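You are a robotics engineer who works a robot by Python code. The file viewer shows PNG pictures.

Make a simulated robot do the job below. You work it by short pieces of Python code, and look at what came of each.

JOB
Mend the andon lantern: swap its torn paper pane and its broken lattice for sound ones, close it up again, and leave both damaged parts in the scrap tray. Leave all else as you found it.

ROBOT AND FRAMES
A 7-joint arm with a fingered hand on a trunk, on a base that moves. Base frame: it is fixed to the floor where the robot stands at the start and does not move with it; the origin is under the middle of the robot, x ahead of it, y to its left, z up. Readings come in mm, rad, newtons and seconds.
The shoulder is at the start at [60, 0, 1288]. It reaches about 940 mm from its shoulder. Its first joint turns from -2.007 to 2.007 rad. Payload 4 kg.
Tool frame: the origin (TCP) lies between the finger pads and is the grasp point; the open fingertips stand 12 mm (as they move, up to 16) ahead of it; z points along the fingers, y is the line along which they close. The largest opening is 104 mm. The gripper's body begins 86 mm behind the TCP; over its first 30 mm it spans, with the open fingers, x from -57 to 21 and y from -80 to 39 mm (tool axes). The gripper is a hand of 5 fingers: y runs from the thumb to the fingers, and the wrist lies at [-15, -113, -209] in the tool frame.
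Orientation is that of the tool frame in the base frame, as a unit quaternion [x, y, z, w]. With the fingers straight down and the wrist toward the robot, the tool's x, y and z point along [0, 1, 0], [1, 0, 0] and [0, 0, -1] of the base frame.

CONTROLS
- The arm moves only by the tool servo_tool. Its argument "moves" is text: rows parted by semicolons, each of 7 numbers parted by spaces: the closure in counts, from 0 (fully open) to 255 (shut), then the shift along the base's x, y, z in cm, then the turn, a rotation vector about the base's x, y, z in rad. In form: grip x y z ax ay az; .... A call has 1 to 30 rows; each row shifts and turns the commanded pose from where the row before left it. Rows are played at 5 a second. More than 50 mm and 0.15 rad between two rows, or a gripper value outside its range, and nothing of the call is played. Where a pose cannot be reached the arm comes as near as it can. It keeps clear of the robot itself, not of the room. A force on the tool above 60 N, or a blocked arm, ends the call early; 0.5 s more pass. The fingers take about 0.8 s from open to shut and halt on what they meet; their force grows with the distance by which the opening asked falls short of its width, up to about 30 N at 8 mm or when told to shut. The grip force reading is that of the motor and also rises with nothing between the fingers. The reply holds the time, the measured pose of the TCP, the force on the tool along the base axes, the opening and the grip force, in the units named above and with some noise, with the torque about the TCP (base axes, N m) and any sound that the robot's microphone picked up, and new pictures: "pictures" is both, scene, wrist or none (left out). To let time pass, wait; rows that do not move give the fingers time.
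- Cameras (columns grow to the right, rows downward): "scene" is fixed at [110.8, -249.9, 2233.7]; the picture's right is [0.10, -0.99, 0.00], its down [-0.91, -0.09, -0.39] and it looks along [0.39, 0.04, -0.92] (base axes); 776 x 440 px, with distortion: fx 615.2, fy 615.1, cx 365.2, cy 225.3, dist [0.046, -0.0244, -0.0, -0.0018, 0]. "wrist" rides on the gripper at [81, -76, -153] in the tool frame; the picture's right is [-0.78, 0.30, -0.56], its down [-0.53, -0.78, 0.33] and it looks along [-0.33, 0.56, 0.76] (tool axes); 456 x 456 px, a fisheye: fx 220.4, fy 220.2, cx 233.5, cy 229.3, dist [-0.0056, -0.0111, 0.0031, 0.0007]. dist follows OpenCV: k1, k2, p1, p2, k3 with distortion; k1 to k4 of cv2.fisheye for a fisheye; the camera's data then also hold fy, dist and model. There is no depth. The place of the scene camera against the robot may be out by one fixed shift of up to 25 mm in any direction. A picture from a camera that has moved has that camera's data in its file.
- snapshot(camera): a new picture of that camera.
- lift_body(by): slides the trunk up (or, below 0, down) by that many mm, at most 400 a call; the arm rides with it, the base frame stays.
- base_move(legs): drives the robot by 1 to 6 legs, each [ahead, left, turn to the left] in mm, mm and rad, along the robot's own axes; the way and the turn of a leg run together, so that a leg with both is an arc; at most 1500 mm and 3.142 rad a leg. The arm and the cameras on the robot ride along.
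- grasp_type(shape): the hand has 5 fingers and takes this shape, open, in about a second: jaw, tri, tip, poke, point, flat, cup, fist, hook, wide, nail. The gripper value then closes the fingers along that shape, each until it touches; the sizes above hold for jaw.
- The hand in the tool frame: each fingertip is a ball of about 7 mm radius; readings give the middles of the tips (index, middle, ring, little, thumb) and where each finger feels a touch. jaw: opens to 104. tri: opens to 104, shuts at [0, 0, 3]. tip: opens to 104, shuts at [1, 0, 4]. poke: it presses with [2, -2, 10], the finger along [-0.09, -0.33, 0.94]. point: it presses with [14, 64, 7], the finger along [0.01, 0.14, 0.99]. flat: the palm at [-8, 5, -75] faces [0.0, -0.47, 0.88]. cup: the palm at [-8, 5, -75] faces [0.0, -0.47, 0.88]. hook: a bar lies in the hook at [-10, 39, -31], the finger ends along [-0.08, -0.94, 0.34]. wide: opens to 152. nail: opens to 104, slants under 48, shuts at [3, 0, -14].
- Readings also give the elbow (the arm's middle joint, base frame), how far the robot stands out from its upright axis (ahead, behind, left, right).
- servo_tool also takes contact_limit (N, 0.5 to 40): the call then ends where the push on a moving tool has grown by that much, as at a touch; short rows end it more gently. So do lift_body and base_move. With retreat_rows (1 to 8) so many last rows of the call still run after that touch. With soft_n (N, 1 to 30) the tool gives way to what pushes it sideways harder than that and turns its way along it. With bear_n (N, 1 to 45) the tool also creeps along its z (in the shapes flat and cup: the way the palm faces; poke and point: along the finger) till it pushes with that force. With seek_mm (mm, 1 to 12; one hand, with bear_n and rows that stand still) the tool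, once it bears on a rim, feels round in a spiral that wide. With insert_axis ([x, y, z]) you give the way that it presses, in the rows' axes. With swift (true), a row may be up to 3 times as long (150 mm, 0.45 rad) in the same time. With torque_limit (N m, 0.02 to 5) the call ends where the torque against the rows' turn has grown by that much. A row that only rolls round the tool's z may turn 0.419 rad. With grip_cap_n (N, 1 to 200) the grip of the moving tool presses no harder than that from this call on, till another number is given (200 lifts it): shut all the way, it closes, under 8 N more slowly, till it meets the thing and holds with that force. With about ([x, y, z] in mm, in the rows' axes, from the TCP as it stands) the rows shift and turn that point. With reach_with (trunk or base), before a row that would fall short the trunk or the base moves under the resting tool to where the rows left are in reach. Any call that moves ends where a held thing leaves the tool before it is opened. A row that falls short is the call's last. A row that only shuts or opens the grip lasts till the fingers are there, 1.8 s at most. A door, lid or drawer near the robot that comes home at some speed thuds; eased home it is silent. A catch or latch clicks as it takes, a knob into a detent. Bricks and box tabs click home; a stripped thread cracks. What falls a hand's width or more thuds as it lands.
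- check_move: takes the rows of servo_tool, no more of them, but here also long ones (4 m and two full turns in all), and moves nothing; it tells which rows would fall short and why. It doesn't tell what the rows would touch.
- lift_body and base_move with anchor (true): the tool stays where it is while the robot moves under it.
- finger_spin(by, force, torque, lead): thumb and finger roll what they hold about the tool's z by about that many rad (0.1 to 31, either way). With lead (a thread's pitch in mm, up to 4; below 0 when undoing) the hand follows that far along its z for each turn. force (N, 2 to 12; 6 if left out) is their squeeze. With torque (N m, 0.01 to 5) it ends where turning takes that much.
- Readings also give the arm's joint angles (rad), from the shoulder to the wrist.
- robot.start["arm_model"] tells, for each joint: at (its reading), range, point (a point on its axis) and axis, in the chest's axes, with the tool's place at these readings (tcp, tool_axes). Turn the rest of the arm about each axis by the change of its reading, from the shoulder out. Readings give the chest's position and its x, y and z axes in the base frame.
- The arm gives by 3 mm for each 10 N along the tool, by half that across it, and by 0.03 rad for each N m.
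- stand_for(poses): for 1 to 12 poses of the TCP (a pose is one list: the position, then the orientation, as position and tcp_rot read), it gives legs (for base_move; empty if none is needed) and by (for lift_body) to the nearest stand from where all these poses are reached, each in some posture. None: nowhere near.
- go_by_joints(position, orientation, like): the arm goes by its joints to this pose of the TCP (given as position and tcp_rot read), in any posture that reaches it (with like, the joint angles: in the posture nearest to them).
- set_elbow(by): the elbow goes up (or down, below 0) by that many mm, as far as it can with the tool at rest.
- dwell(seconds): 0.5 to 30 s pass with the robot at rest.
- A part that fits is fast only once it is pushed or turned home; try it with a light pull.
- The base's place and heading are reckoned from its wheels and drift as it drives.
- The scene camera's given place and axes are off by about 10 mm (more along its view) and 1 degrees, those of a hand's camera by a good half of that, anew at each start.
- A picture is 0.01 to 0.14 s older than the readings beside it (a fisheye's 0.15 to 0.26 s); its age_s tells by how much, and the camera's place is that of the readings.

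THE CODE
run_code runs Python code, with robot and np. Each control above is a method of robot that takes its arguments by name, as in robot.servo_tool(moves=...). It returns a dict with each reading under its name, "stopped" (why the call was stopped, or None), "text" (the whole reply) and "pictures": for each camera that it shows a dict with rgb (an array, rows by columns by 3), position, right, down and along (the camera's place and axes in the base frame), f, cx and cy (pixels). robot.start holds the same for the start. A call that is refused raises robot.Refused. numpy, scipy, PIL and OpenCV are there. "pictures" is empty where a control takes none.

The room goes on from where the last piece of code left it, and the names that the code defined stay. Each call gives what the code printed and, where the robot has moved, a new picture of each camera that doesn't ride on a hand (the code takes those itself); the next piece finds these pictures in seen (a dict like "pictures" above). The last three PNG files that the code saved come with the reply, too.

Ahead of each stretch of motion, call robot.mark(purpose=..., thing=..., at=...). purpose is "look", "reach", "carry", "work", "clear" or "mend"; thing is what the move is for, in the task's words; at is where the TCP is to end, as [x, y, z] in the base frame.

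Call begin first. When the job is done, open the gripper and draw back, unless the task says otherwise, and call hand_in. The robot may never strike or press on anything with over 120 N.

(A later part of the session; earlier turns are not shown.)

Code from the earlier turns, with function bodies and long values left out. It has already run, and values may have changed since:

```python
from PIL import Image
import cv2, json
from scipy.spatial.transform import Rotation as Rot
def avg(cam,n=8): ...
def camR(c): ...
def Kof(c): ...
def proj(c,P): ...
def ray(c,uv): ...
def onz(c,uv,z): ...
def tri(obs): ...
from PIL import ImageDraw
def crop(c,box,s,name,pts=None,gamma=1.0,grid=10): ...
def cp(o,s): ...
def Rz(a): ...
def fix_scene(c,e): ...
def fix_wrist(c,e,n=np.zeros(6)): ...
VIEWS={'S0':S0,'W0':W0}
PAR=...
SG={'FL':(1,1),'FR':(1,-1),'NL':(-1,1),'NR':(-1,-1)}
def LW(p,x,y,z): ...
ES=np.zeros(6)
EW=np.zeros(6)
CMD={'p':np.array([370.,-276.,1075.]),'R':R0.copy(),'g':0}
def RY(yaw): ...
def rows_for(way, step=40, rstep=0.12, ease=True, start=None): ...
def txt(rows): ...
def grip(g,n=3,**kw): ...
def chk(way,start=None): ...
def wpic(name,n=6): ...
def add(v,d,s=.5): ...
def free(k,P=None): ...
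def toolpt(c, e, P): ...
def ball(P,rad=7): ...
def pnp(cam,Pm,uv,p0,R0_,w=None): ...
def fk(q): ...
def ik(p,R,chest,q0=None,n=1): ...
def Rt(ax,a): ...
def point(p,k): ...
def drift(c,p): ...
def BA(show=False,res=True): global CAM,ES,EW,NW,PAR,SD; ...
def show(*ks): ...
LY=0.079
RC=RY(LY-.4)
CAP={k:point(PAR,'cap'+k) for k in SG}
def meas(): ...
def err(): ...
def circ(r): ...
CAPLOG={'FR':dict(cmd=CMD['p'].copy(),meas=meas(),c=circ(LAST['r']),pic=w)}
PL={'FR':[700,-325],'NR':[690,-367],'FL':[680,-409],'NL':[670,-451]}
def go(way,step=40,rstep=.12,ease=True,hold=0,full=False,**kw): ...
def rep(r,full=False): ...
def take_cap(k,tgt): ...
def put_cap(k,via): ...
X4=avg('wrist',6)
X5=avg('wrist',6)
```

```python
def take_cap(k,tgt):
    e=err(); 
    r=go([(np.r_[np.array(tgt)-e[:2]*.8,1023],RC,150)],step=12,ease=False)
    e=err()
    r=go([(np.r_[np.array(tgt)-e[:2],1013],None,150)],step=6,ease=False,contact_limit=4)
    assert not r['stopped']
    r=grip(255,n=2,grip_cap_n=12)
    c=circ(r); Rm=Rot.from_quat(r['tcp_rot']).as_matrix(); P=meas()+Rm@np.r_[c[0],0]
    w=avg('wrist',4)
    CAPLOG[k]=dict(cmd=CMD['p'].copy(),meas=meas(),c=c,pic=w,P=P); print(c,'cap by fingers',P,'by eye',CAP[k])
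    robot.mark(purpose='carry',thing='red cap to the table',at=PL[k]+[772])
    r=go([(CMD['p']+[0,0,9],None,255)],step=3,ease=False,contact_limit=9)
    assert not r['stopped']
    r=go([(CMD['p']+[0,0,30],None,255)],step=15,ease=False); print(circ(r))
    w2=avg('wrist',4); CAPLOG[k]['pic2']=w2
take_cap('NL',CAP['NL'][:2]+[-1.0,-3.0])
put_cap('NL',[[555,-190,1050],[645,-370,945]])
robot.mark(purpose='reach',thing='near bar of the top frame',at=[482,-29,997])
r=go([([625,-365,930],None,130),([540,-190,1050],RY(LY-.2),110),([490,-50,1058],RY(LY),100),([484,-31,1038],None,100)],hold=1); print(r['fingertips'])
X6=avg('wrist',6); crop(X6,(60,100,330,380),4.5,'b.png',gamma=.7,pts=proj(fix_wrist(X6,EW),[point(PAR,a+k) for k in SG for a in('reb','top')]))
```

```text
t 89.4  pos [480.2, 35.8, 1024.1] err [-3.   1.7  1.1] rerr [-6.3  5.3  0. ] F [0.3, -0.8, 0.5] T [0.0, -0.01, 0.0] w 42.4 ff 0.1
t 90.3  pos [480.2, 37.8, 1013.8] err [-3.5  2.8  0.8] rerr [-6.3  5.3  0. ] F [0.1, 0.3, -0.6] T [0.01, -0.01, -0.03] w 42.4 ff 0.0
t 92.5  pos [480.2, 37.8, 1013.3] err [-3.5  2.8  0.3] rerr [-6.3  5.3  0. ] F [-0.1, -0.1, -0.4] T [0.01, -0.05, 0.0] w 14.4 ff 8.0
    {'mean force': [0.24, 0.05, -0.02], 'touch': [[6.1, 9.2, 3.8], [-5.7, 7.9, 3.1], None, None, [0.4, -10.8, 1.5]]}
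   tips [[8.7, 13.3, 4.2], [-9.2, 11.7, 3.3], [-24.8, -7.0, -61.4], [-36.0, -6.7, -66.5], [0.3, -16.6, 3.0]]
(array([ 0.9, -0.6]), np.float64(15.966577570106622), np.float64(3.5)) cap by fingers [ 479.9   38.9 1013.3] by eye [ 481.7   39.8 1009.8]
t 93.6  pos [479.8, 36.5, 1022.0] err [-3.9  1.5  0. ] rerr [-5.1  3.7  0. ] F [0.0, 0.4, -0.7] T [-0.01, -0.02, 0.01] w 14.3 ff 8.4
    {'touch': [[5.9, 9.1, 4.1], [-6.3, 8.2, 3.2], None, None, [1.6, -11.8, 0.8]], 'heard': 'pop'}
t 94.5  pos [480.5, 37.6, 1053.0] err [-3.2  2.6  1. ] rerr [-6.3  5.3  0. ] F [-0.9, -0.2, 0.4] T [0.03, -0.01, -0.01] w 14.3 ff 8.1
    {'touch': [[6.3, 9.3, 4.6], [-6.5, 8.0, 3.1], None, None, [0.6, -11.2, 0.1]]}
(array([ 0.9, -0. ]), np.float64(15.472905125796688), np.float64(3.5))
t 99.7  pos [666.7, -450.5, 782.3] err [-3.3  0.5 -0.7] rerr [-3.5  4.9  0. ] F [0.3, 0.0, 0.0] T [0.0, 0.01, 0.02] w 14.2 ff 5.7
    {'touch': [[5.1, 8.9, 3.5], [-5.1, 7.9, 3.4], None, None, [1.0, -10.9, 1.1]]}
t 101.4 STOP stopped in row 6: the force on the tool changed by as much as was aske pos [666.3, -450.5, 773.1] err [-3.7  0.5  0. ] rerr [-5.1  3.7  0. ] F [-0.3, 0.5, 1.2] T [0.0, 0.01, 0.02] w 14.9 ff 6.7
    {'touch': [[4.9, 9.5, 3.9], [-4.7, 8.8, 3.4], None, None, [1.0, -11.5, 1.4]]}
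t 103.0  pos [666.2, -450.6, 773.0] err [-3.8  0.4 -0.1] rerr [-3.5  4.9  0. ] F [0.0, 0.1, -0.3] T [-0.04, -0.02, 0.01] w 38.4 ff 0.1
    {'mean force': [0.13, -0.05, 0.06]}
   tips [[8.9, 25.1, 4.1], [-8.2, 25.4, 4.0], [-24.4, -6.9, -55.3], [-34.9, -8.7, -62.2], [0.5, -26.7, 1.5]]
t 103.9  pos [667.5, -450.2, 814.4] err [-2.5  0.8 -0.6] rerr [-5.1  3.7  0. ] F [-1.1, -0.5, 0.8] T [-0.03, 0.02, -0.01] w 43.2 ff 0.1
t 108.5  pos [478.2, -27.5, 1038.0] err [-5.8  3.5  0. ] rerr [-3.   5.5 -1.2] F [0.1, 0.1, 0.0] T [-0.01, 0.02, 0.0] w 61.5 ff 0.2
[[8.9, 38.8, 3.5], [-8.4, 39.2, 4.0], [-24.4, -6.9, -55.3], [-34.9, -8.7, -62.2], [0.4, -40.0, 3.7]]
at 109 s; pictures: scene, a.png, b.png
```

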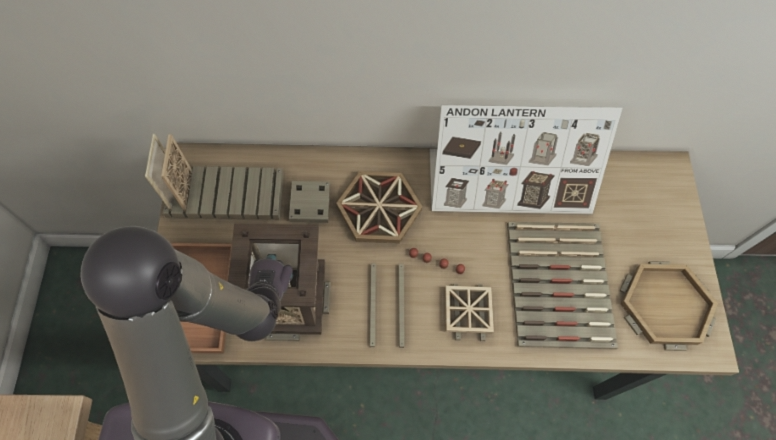

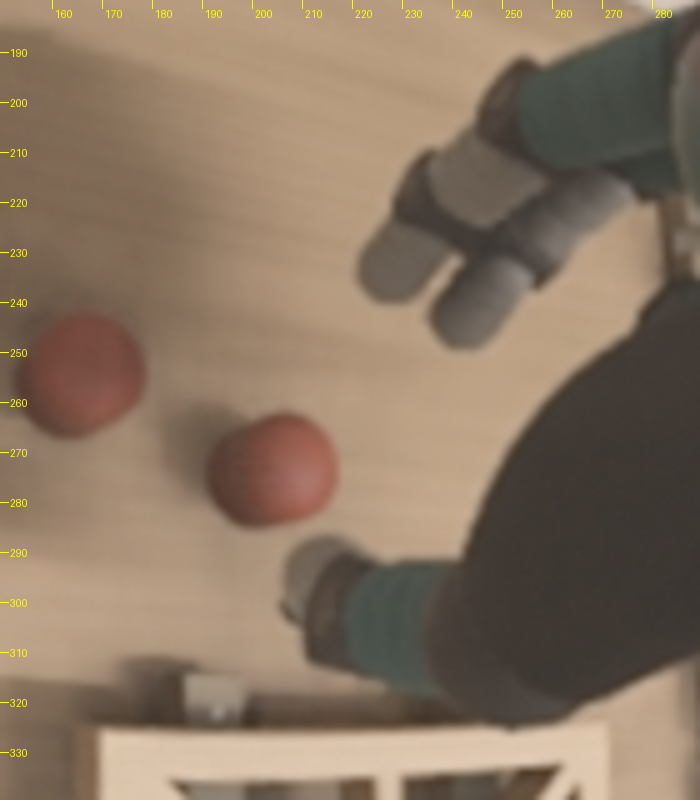

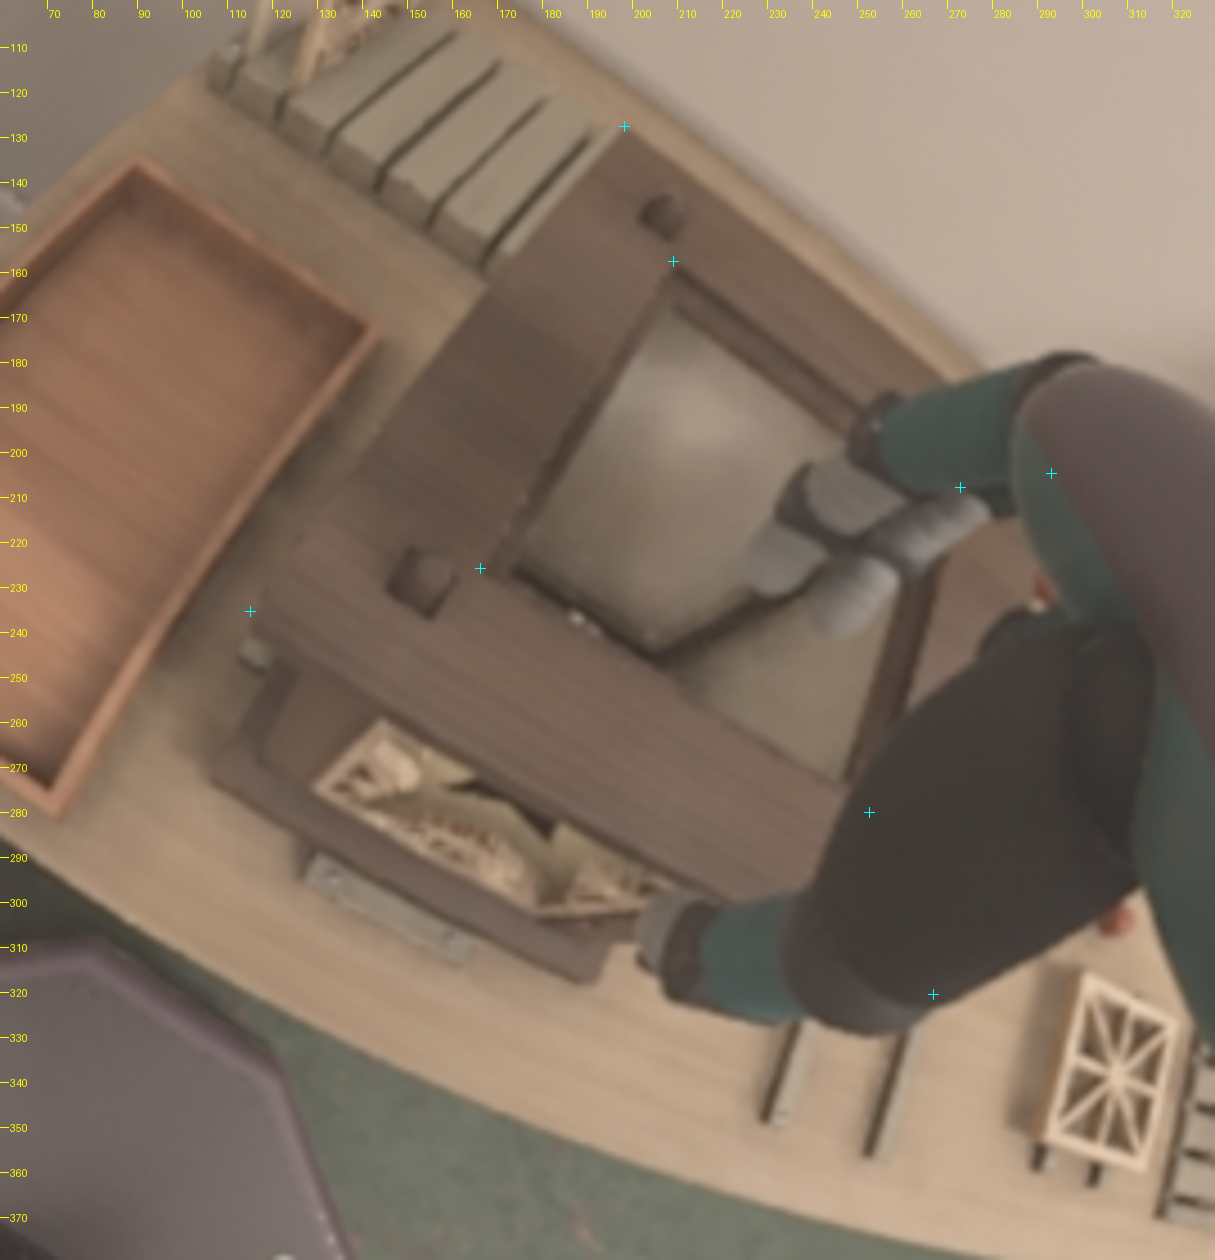

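```python
CMD['p']=CMD['p']+[-3.6,2.0,0]; CMD['R']=Rot.from_rotvec([-.0035,.0045,0]).as_matrix()@CMD['R']
VIEWS['WX6']=X6
r=go([([481.8,-29,1012],RY(LY),105)],step=14,ease=False)
e=err()
r=go([(np.array([481.4,-28.6,995.3])-e*[.7,.7,.5],None,105)],step=6,ease=False,contact_limit=4)
r=grip(255,n=3,grip_cap_n=25)
FR_PICK=dict(cmd=CMD['p'].copy(),meas=meas(),tips=np.array(r['fingertips']))
X7=avg('wrist',6); crop(X7,(70,80,330,350),4.5,'a.png',gamma=.7)
```

```text
t 109.5  pos [480.2, -29.3, 1011.6] err [-1.6 -0.3 -0.4] rerr [-1.2 -4.3 -1.2] F [1.5, -0.7, -0.1] T [0.03, 0.01, -0.02] w 60.7 ff 0.0
t 110.6  pos [482.3, -29.6, 996.1] err [-0.2 -1.2  0.6] rerr [-1.2 -4.3 -1.2] F [-0.5, -0.5, -0.3] T [-0.01, 0.03, 0.01] w 60.7 ff 0.1
t 112.7  pos [482.1, -29.6, 995.9] err [-0.4 -1.2  0.4] rerr [-1.2 -4.3 -1.2] F [-0.3, -0.5, -0.1] T [0.0, 0.01, 0.0] w 32.7 ff 25.2
    {'mean force': [0.18, -0.03, 0.05], 'touch': [[9.0, 20.1, 3.7], [-9.6, 20.2, 4.0], None, None, [0.1, -22.5, 2.8]]}
   tips [[8.9, 24.8, 3.8], [-9.1, 24.5, 3.8], [-24.8, -6.1, -62.9], [-36.0, -7.8, -68.8], [0.1, -25.8, 2.7]]
at 113 s; pictures: scene, a.png
```

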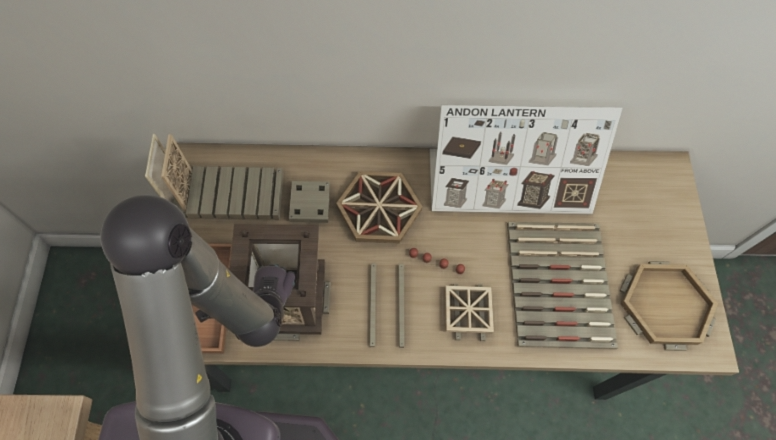

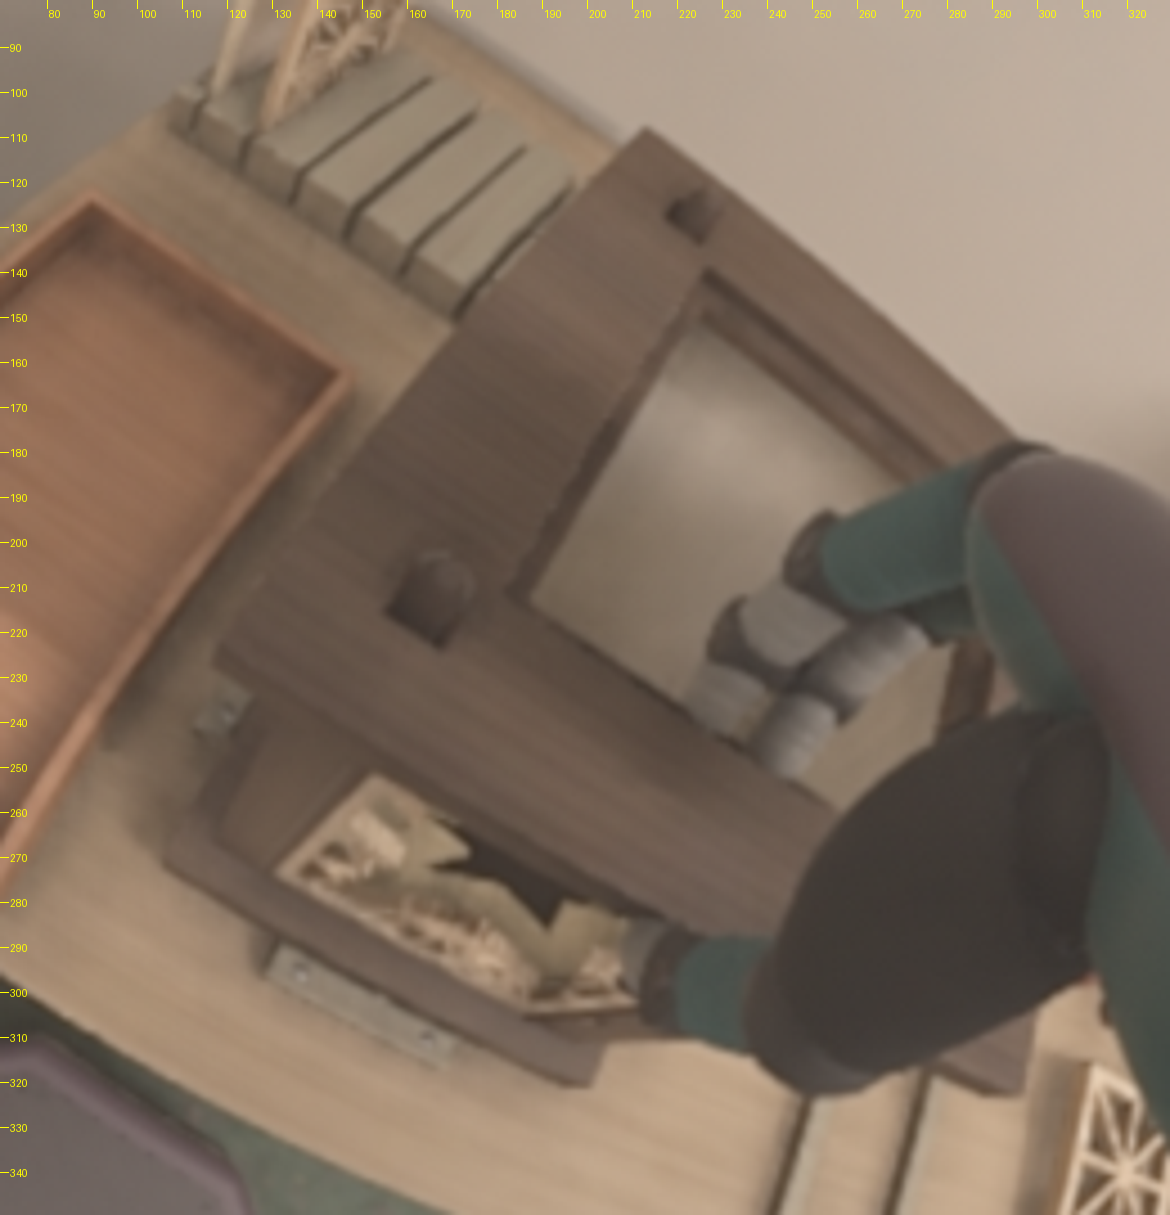

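```python
robot.mark(purpose='carry',thing='top frame to its two long rest bars',at=[486,-277,783])
r=go([(CMD['p']+[0,0,15],None,255)],step=3,ease=False,contact_limit=7,hold=2)
w=avg('wrist',6); crop(w,(70,80,330,350),4.5,'a.png',gamma=.7)
```

```text
t 114.5  pos [481.3, -29.9, 1010.3] err [-1.2 -1.5 -0.2] rerr [-2.8 -0.1 -2.7] F [0.1, 0.1, -2.4] T [-0.01, 0.13, -0.03] w 32.6 ff 24.9
    {'mean force': [0.51, 0.49, -1.74], 'touch': [[8.8, 21.6, 4.2], [-9.2, 21.1, 3.7], None, None, [-0.3, -21.0, 2.7]]}
at 115 s; pictures: scene, a.png
```

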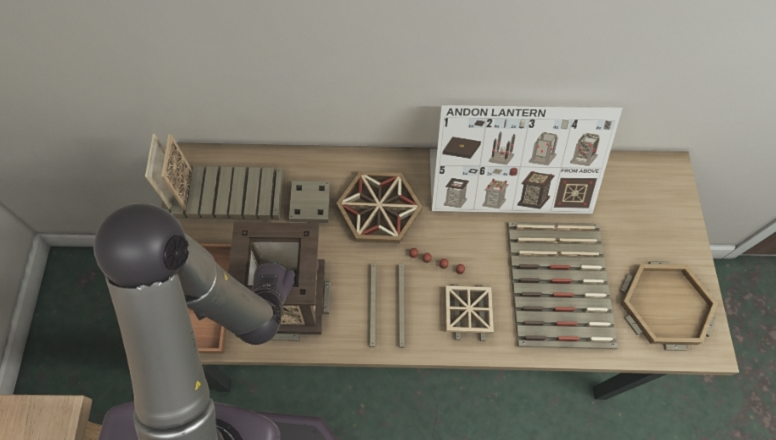

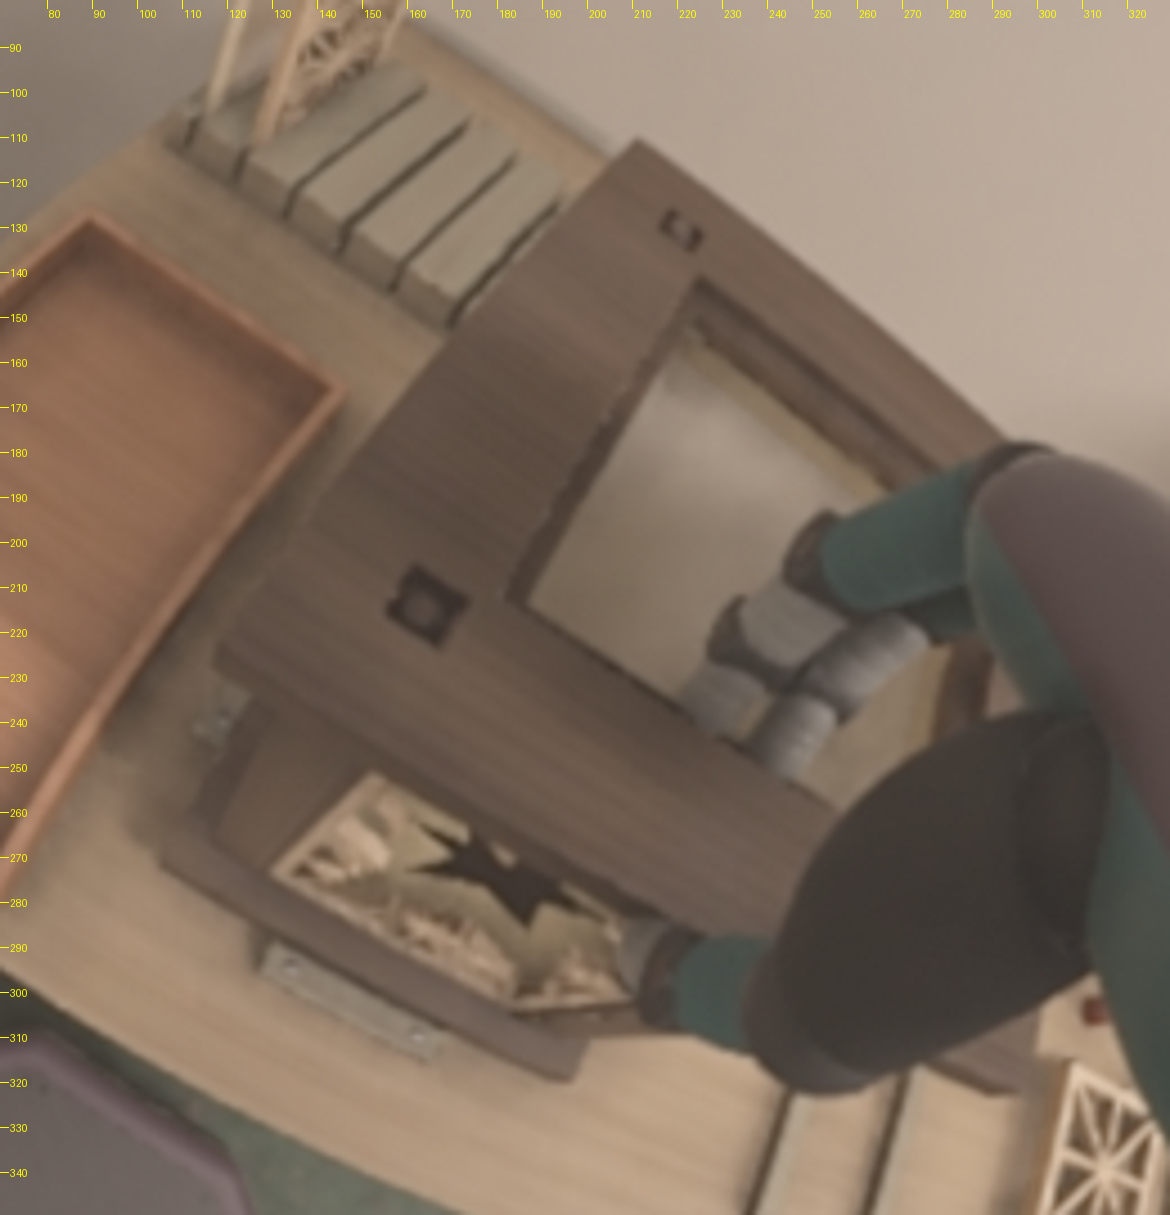

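```python
r=go([(CMD['p']+[0,0,15],None,255)],step=5,ease=False,contact_limit=7)
assert not r['stopped']
X8=avg('wrist',6); crop(X8,(70,80,330,350),4.5,'a.png',gamma=.7)
r=go([([483,-45,1050],None,255),([484,-215,1045],None,255),([486,-275,960],None,255),([486,-278,805],None,255)],step=34,hold=1)
X9=avg('wrist',6); crop(X9,(70,80,330,350),4.5,'b.png',gamma=.7)
S2=avg('scene',10); crop(S2,(215,210,345,350),9,'c.png',gamma=.7)
```

```text
t 115.7  pos [481.4, -28.5, 1024.5] err [-1.1 -0.1 -1. ] rerr [-2.8 -0.1 -1.2] F [-1.1, 0.1, -1.8] T [-0.04, 0.07, -0.01] w 32.6 ff 24.7
    {'touch': [[9.3, 20.6, 4.3], [-8.9, 21.3, 4.2], None, None, [0.4, -21.2, 3.1]]}
t 120.4  pos [485.7, -279.7, 805.9] err [-0.3 -1.7  0.9] rerr [ 0.   0.  -1.2] F [-0.1, 0.4, -1.5] T [0.0, 0.12, 0.0] w 32.6 ff 24.7
    {'touch': [[8.8, 21.3, 3.9], [-9.7, 21.3, 3.6], None, None, [1.1, -21.3, 2.6]]}
at 120 s; pictures: scene, a.png, b.png, c.png
```

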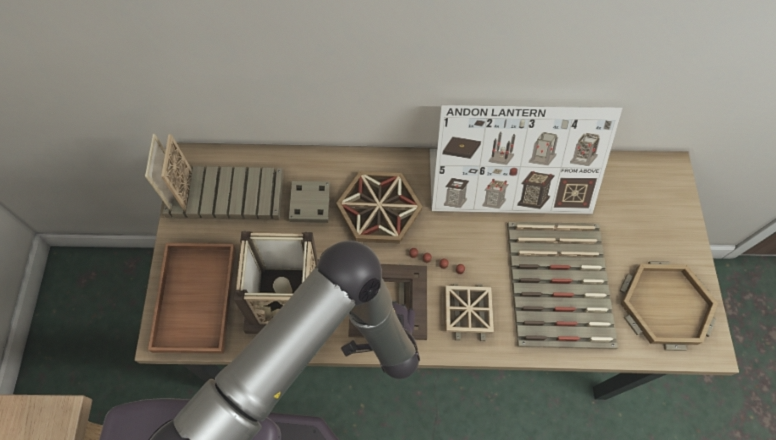

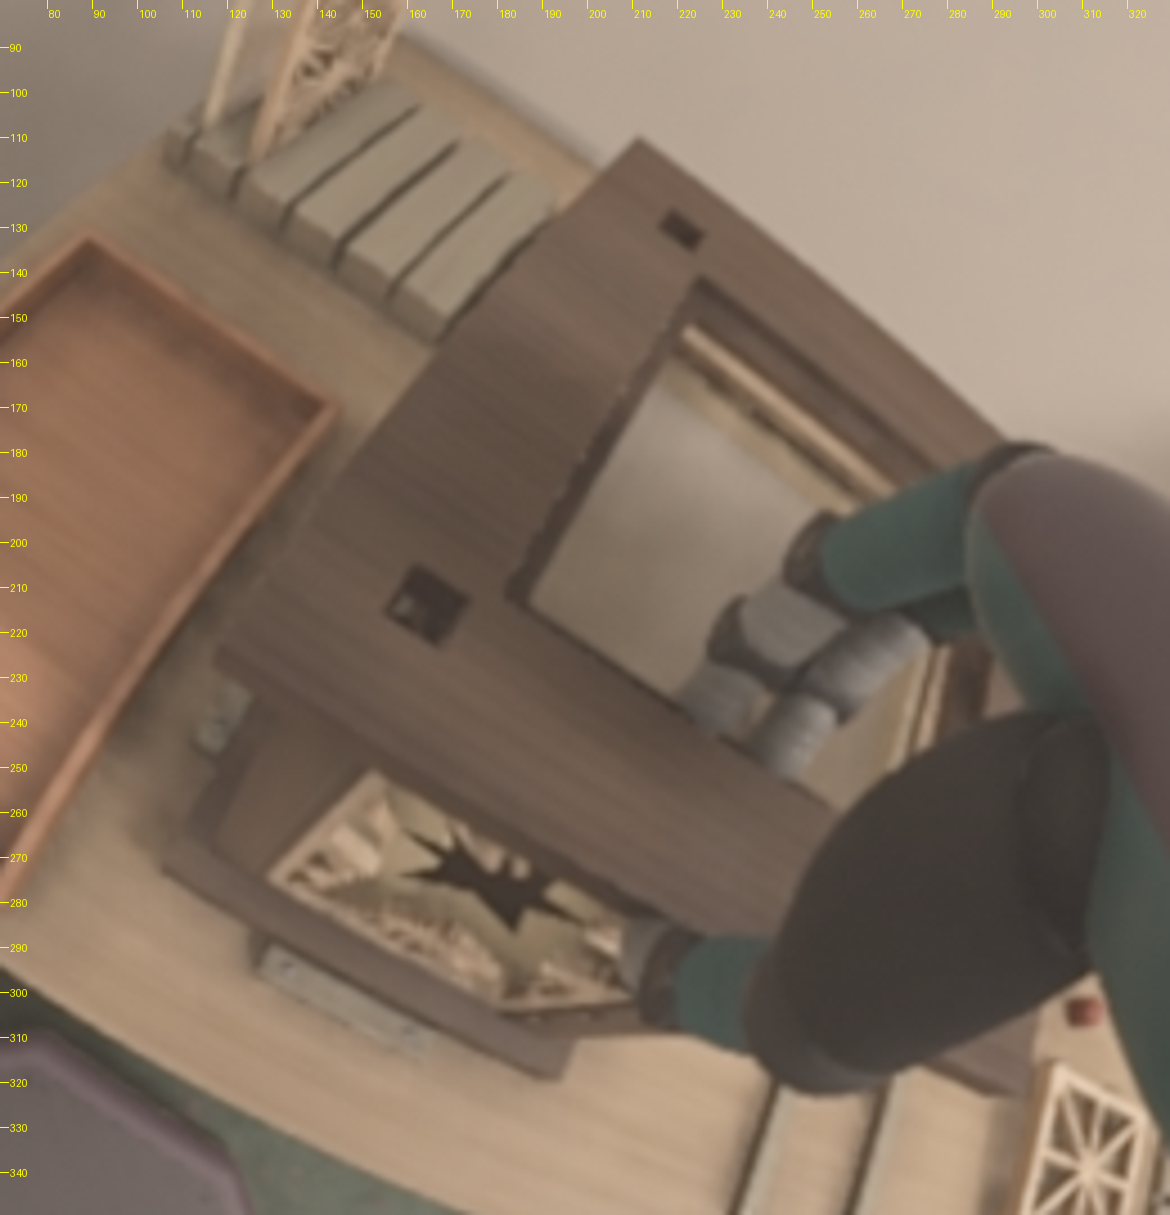

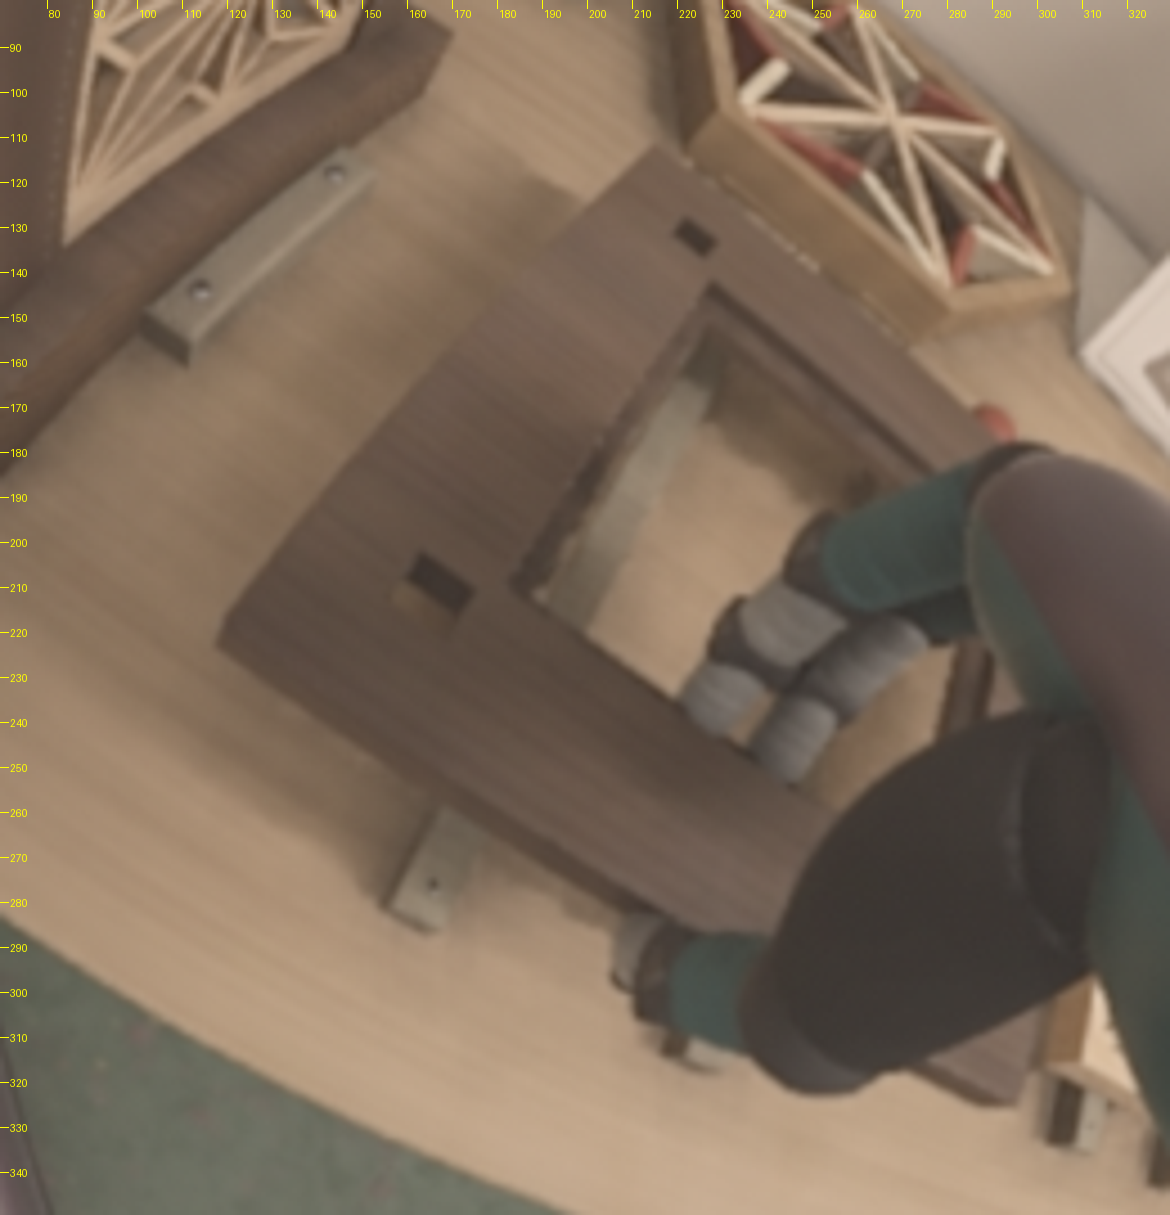

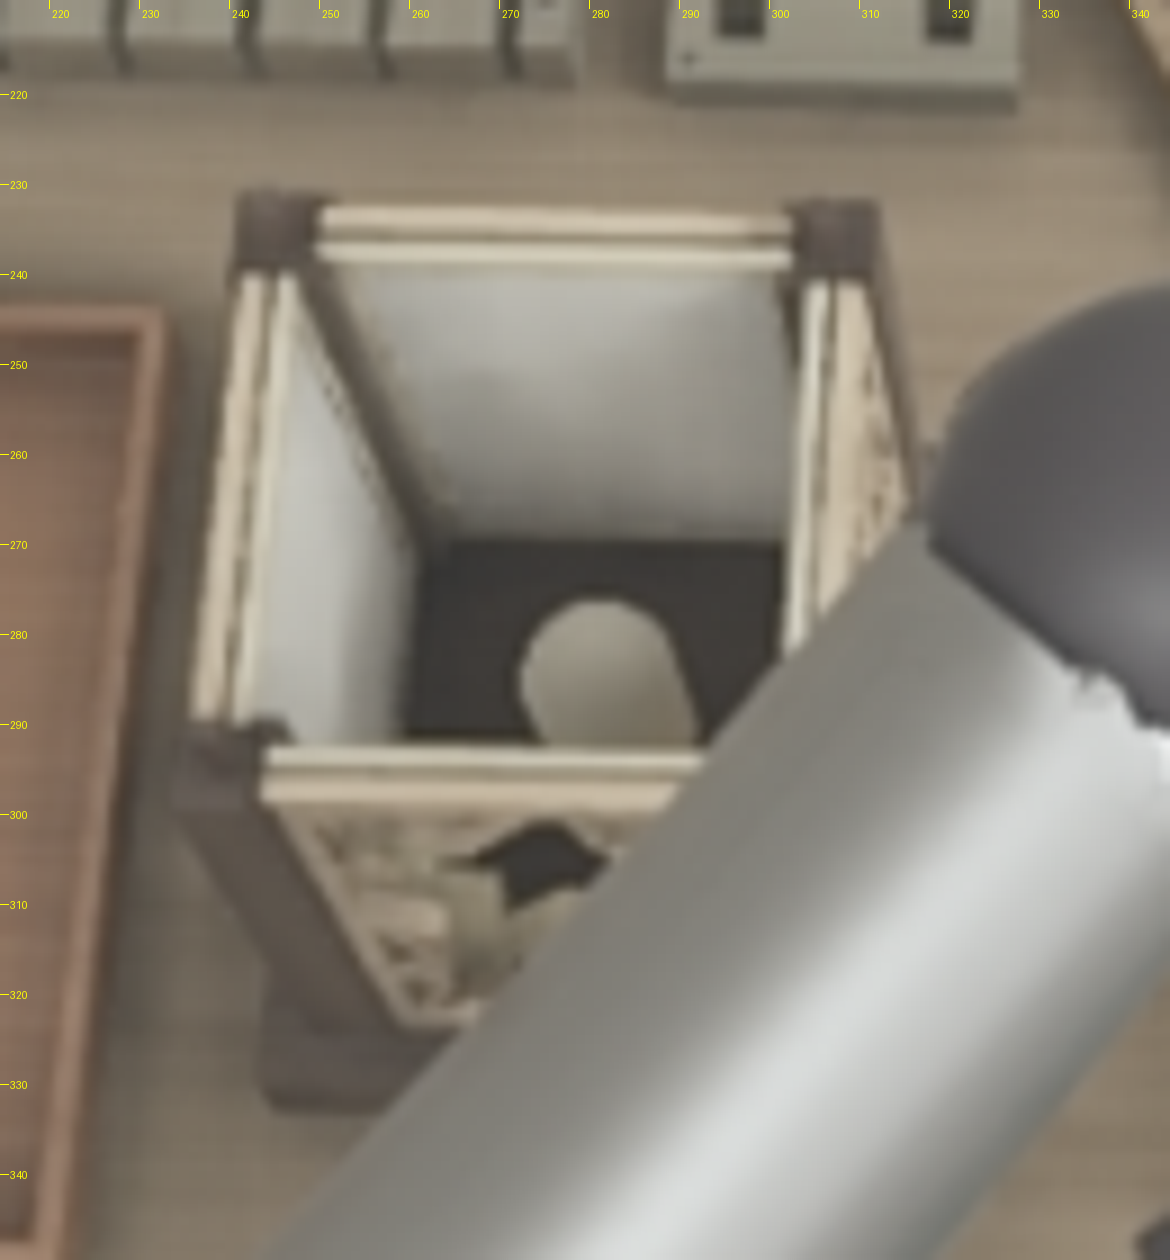

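```python
r=go([([486,-278,778],None,255)],step=3.4,ease=False,contact_limit=3.5)
w=avg('wrist',6); crop(w,(70,80,330,350),4.5,'a.png',gamma=.7)
```

```text
t 122.5  pos [485.7, -279.2, 778.5] err [-0.3 -1.2  0.5] rerr [-1.1 -7.1 -1.2] F [0.6, 0.3, 1.0] T [0.04, -0.11, 0.02] w 31.9 ff 24.8
    {'touch': [[8.9, 20.5, 4.4], [-9.0, 20.6, 3.9], None, None, [-0.7, -21.3, 2.7]]}
at 123 s; pictures: scene, a.png
```

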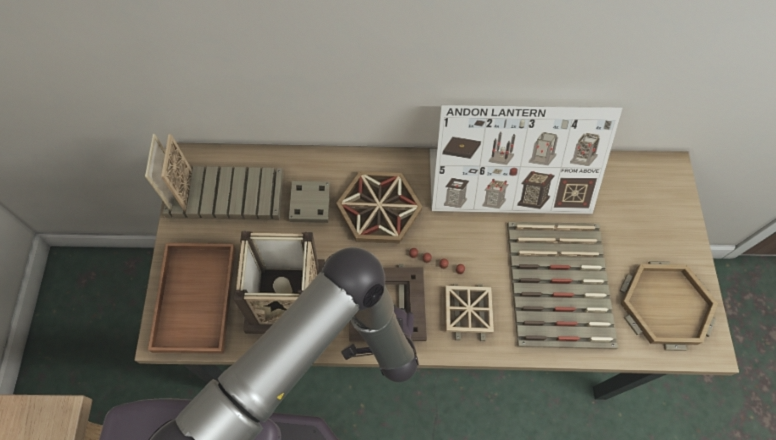

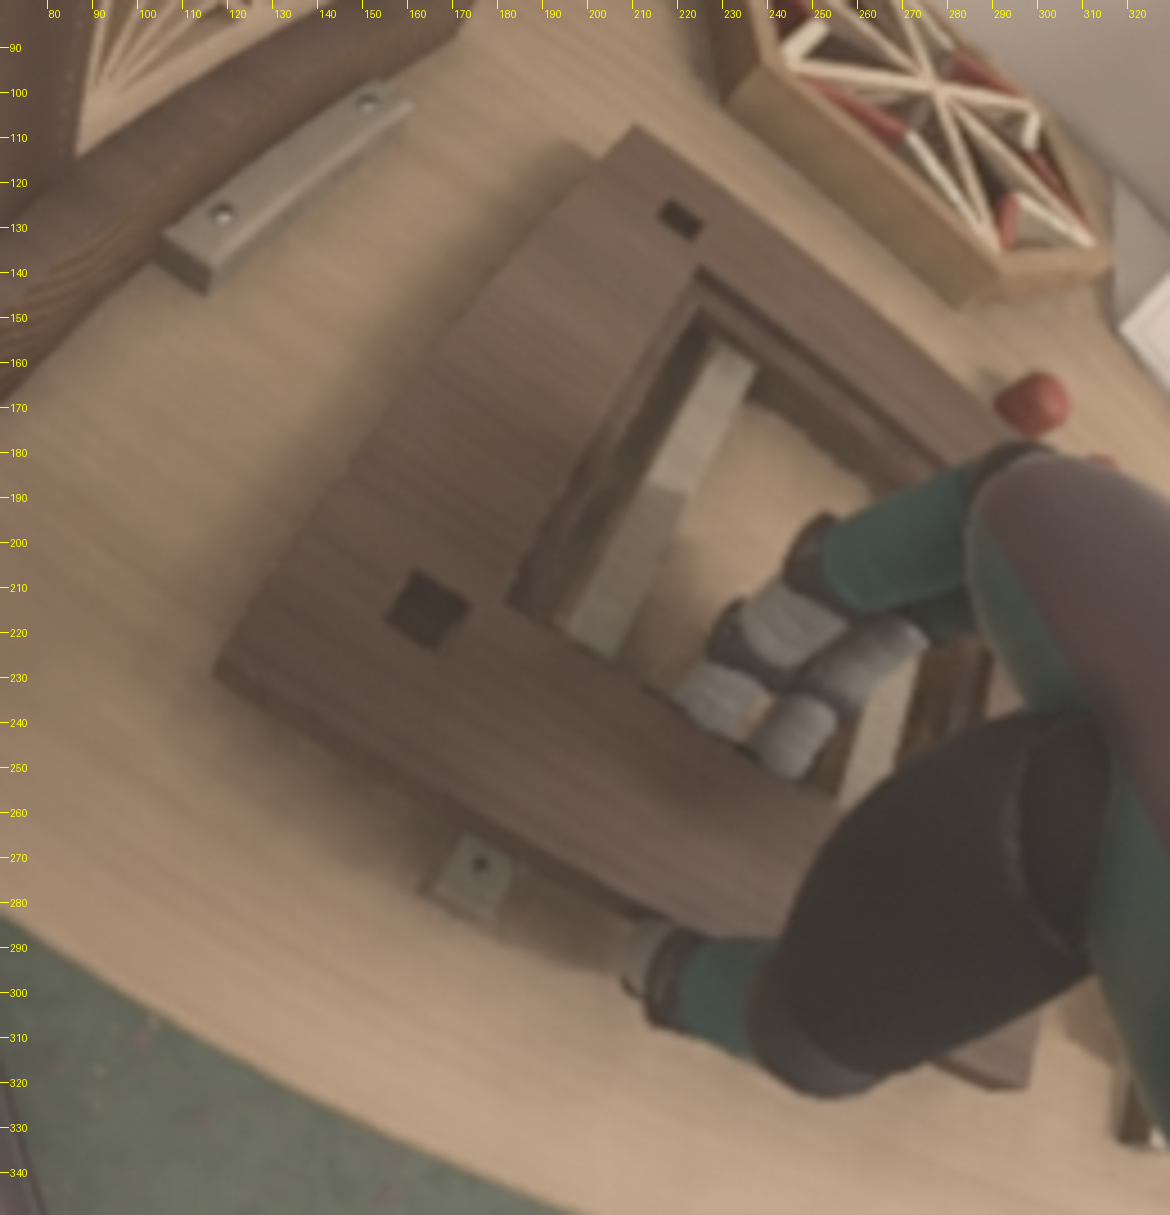

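```python
FR_PUT=dict(cmd=CMD['p'].copy(),meas=meas())
robot.mark(purpose='clear',thing='top frame on its rest',at=[486,-278,820])
r=grip(110,n=1)
r=go([([486,-278,825],None,110)],step=22,ease=False)
XF=avg('wrist',6)
robot.mark(purpose='reach',thing='broken lattice and torn paper pane',at=[486,-28,982])
r=go([([484,-245,930],None,110),([482,-185,1045],None,120),([484,-70,1055],None,140),([486,-28,1035],None,150)],hold=1); print(r['fingertips'])
X10=avg('wrist',10); crop(X10,(120,120,320,330),6,'a.png',gamma=.6)
crop(XF,(70,80,330,350),4,'b.png',gamma=.7)
```

```text
t 124.0  pos [485.5, -278.3, 777.1] err [-0.5 -0.3 -0.9] rerr [ 0.1 -2.8 -1.2] F [-0.7, -0.5, 0.2] T [0.02, -0.03, 0.0] w 60.0 ff 0.1
    {'mean force': [0.5, -0.29, 0.74]}
   tips [[8.4, 37.1, 3.4], [-9.3, 36.9, 4.4], [-24.5, -7.5, -56.2], [-36.1, -9.3, -62.0], [0.5, -38.0, 2.6]]
t 125.2  pos [486.0, -279.2, 823.3] err [ 0.  -1.2 -1.7] rerr [-2.7 -2.9 -4. ] F [-0.7, 0.2, 1.3] T [-0.03, 0.02, 0.01] w 60.0 ff 0.0
t 128.7  pos [484.1, -28.1, 1035.0] err [-1.9 -0.1  0. ] rerr [-2.7 -2.9 -1.2] F [0.0, 0.7, 0.2] T [-0.01, -0.04, 0.03] w 43.6 ff 0.0
[[9.2, 27.9, 3.7], [-8.6, 29.0, 3.0], [-25.4, -6.8, -54.3], [-36.7, -7.7, -61.0], [0.1, -29.0, 2.7]]
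at 129 s; pictures: scene, a.png, b.png
```

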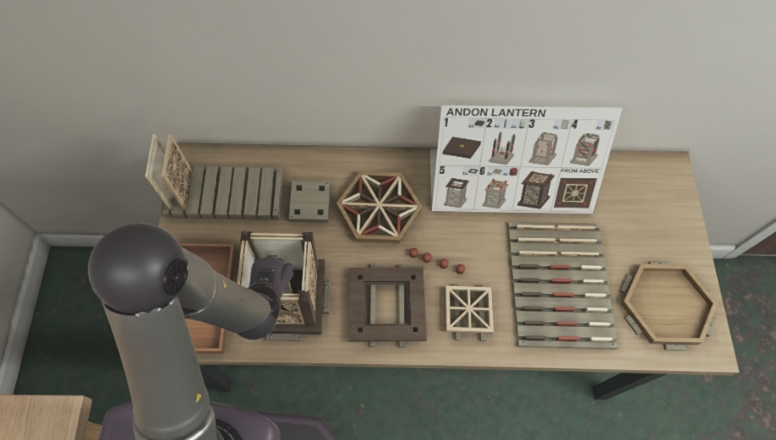

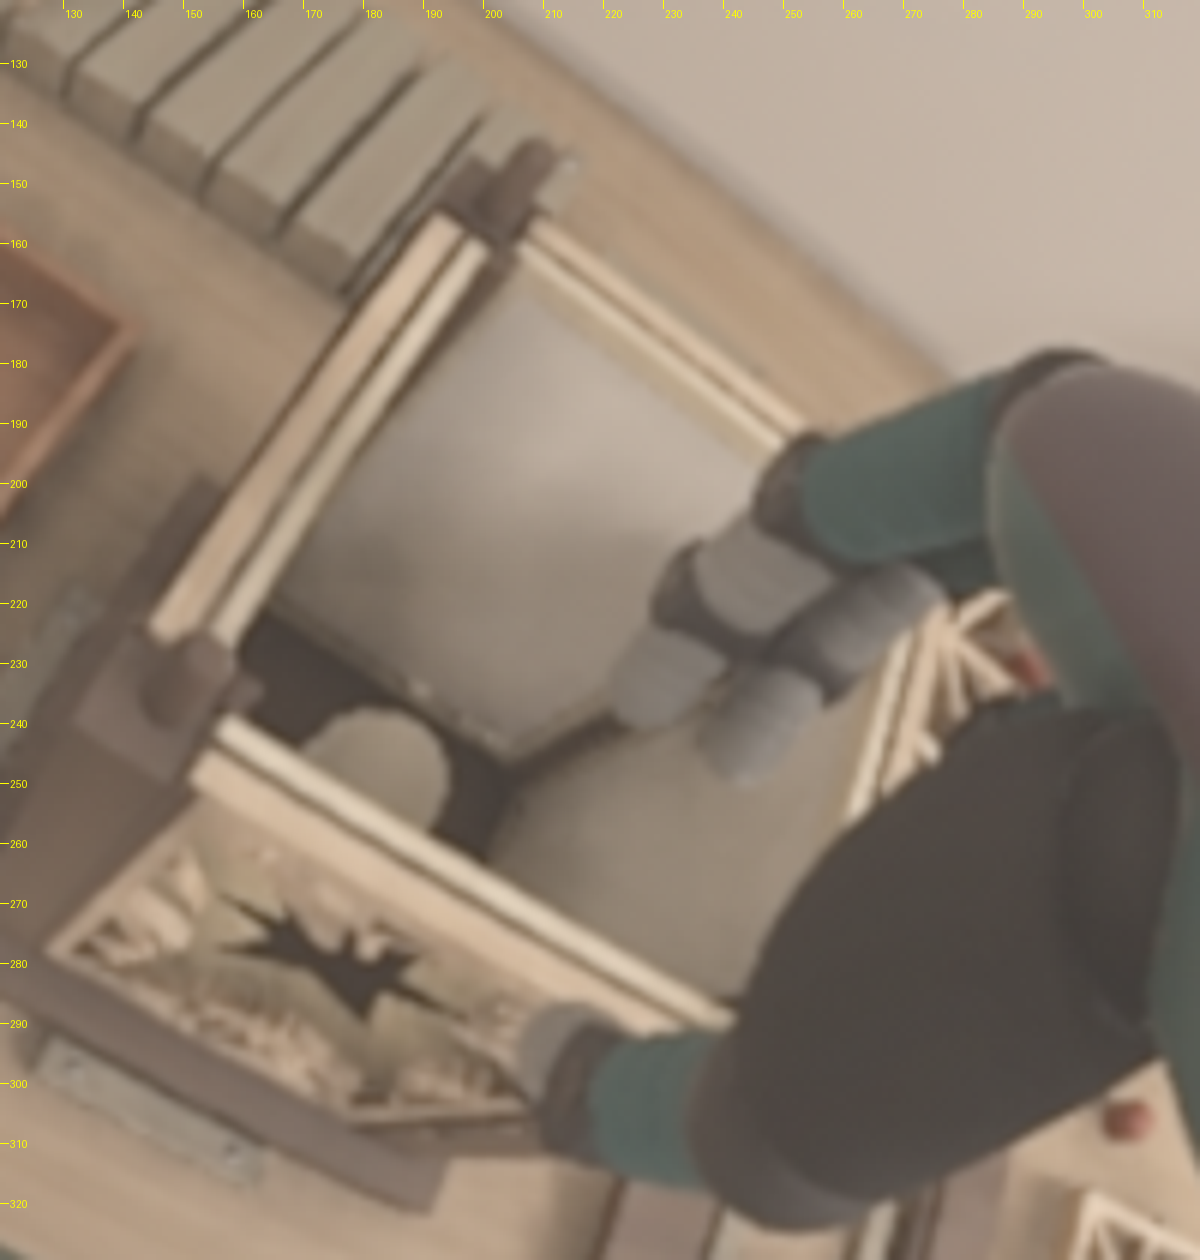

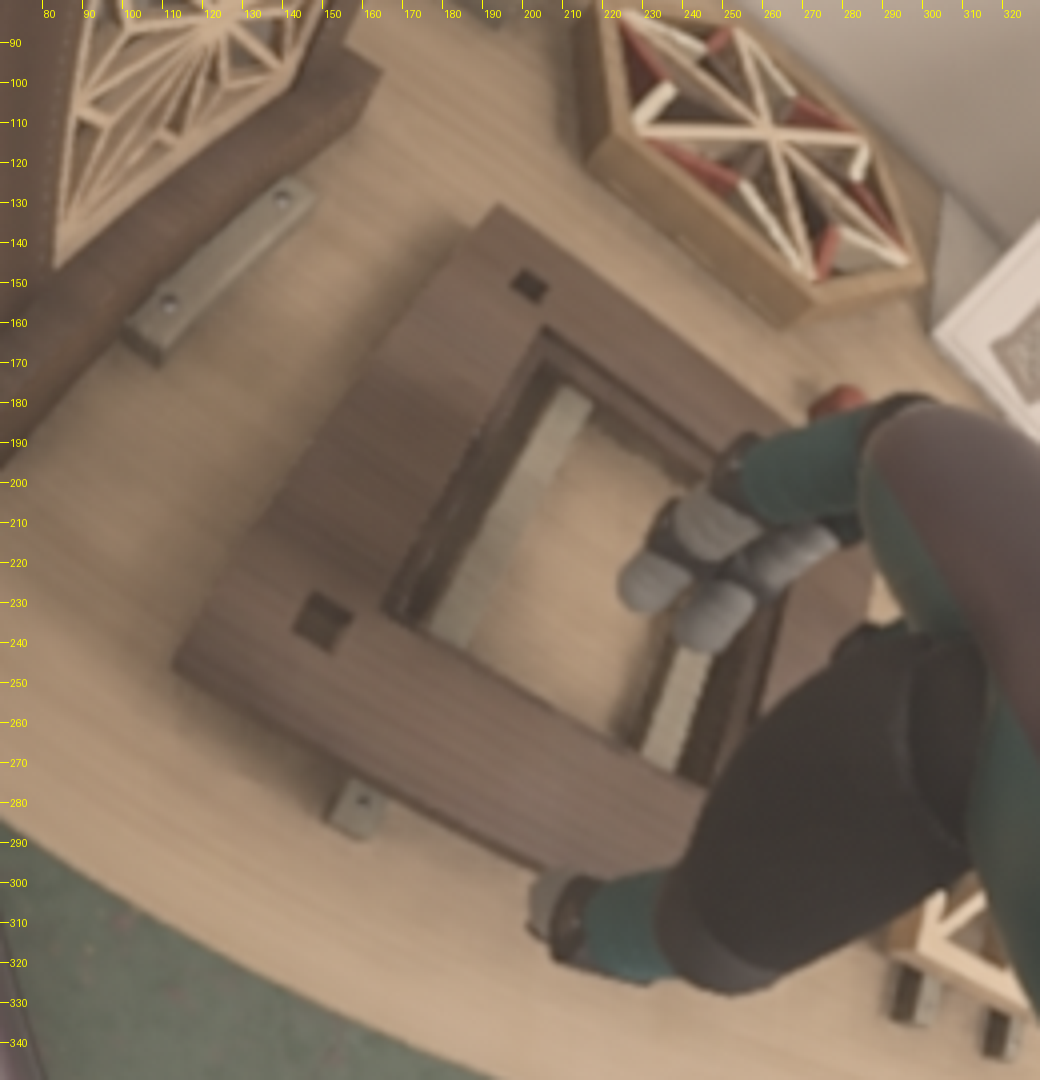

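```python
def rect(cam,O,U,V,ur,vr,s,name=None,gamma=.6,grid=10,lo=0,hi=255):
    us=np.arange(ur[0],ur[1],np.sign(ur[1]-ur[0])/s); vs=np.arange(vr[0],vr[1],np.sign(vr[1]-vr[0])/s)
    uu,vv=np.meshgrid(us,vs); P=np.array(O)+uu.reshape(-1,1)*np.array(U)+vv.reshape(-1,1)*np.array(V)
    if cam['model']!='fisheye':
        X=(P-cam['position'])@camR(cam).T; x=X[:,0]/X[:,2];y=X[:,1]/X[:,2];r2=x*x+y*y;k=cam['dist'];f=1+k[0]*r2+k[1]*r2*r2
        q=np.c_[cam['f']*(x*f+2*k[2]*x*y+k[3]*(r2+2*x*x))+cam['cx'],cam['fy']*(y*f+k[2]*(r2+2*y*y)+2*k[3]*x*y)+cam['cy']]
    else: q=proj(cam,P)
    img=cv2.remap(cam['rgb'].astype(np.float32),q[:,0].reshape(uu.shape).astype(np.float32),q[:,1].reshape(uu.shape).astype(np.float32),cv2.INTER_CUBIC)
    if name:
        im=Image.fromarray((np.clip((img-lo)/(hi-lo),0,1)**gamma*255).astype(np.uint8)); d=ImageDraw.Draw(im)
        for u in range(int(np.ceil(min(ur)/grid))*grid,int(max(ur))+1,grid):
            X=abs(u-ur[0])*s; d.line([X,0,X,10],fill=(255,255,0)); d.text((X+2,10),str(u),fill=(255,255,0))
            for v in range(int(np.ceil(min(vr)/grid))*grid,int(max(vr))+1,grid):
                Y=abs(v-vr[0])*s; d.point([X,Y],fill=(0,255,255)); d.point([X+1,Y],fill=(0,255,255))
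        for v in range(int(np.ceil(min(vr)/grid))*grid,int(max(vr))+1,grid):
            Y=abs(v-vr[0])*s; d.line([0,Y,10,Y],fill=(255,255,0)); d.text((12,Y-5),str(v),fill=(255,255,0))
        im.save(name)
    return img,us,vs
def top(cam,z,name,yr=(95,-95),xr=(95,-95),s=6,**kw):
    return rect(cam,LW(PAR,0,0,z),Rz(PAR['yaw'])[:,1],Rz(PAR['yaw'])[:,0],yr,xr,s,name,**kw)
S3=avg('scene',10)
top(fix_wrist(X10,EW),987,'a.png')
top(fix_scene(S2,ES),987,'b.png')
top(fix_wrist(X10,EW),987,'c.png',(90,35),(-35,-90),18,grid=5,hi=200)
```

```text
at 129 s; pictures: a.png, b.png, c.png
```

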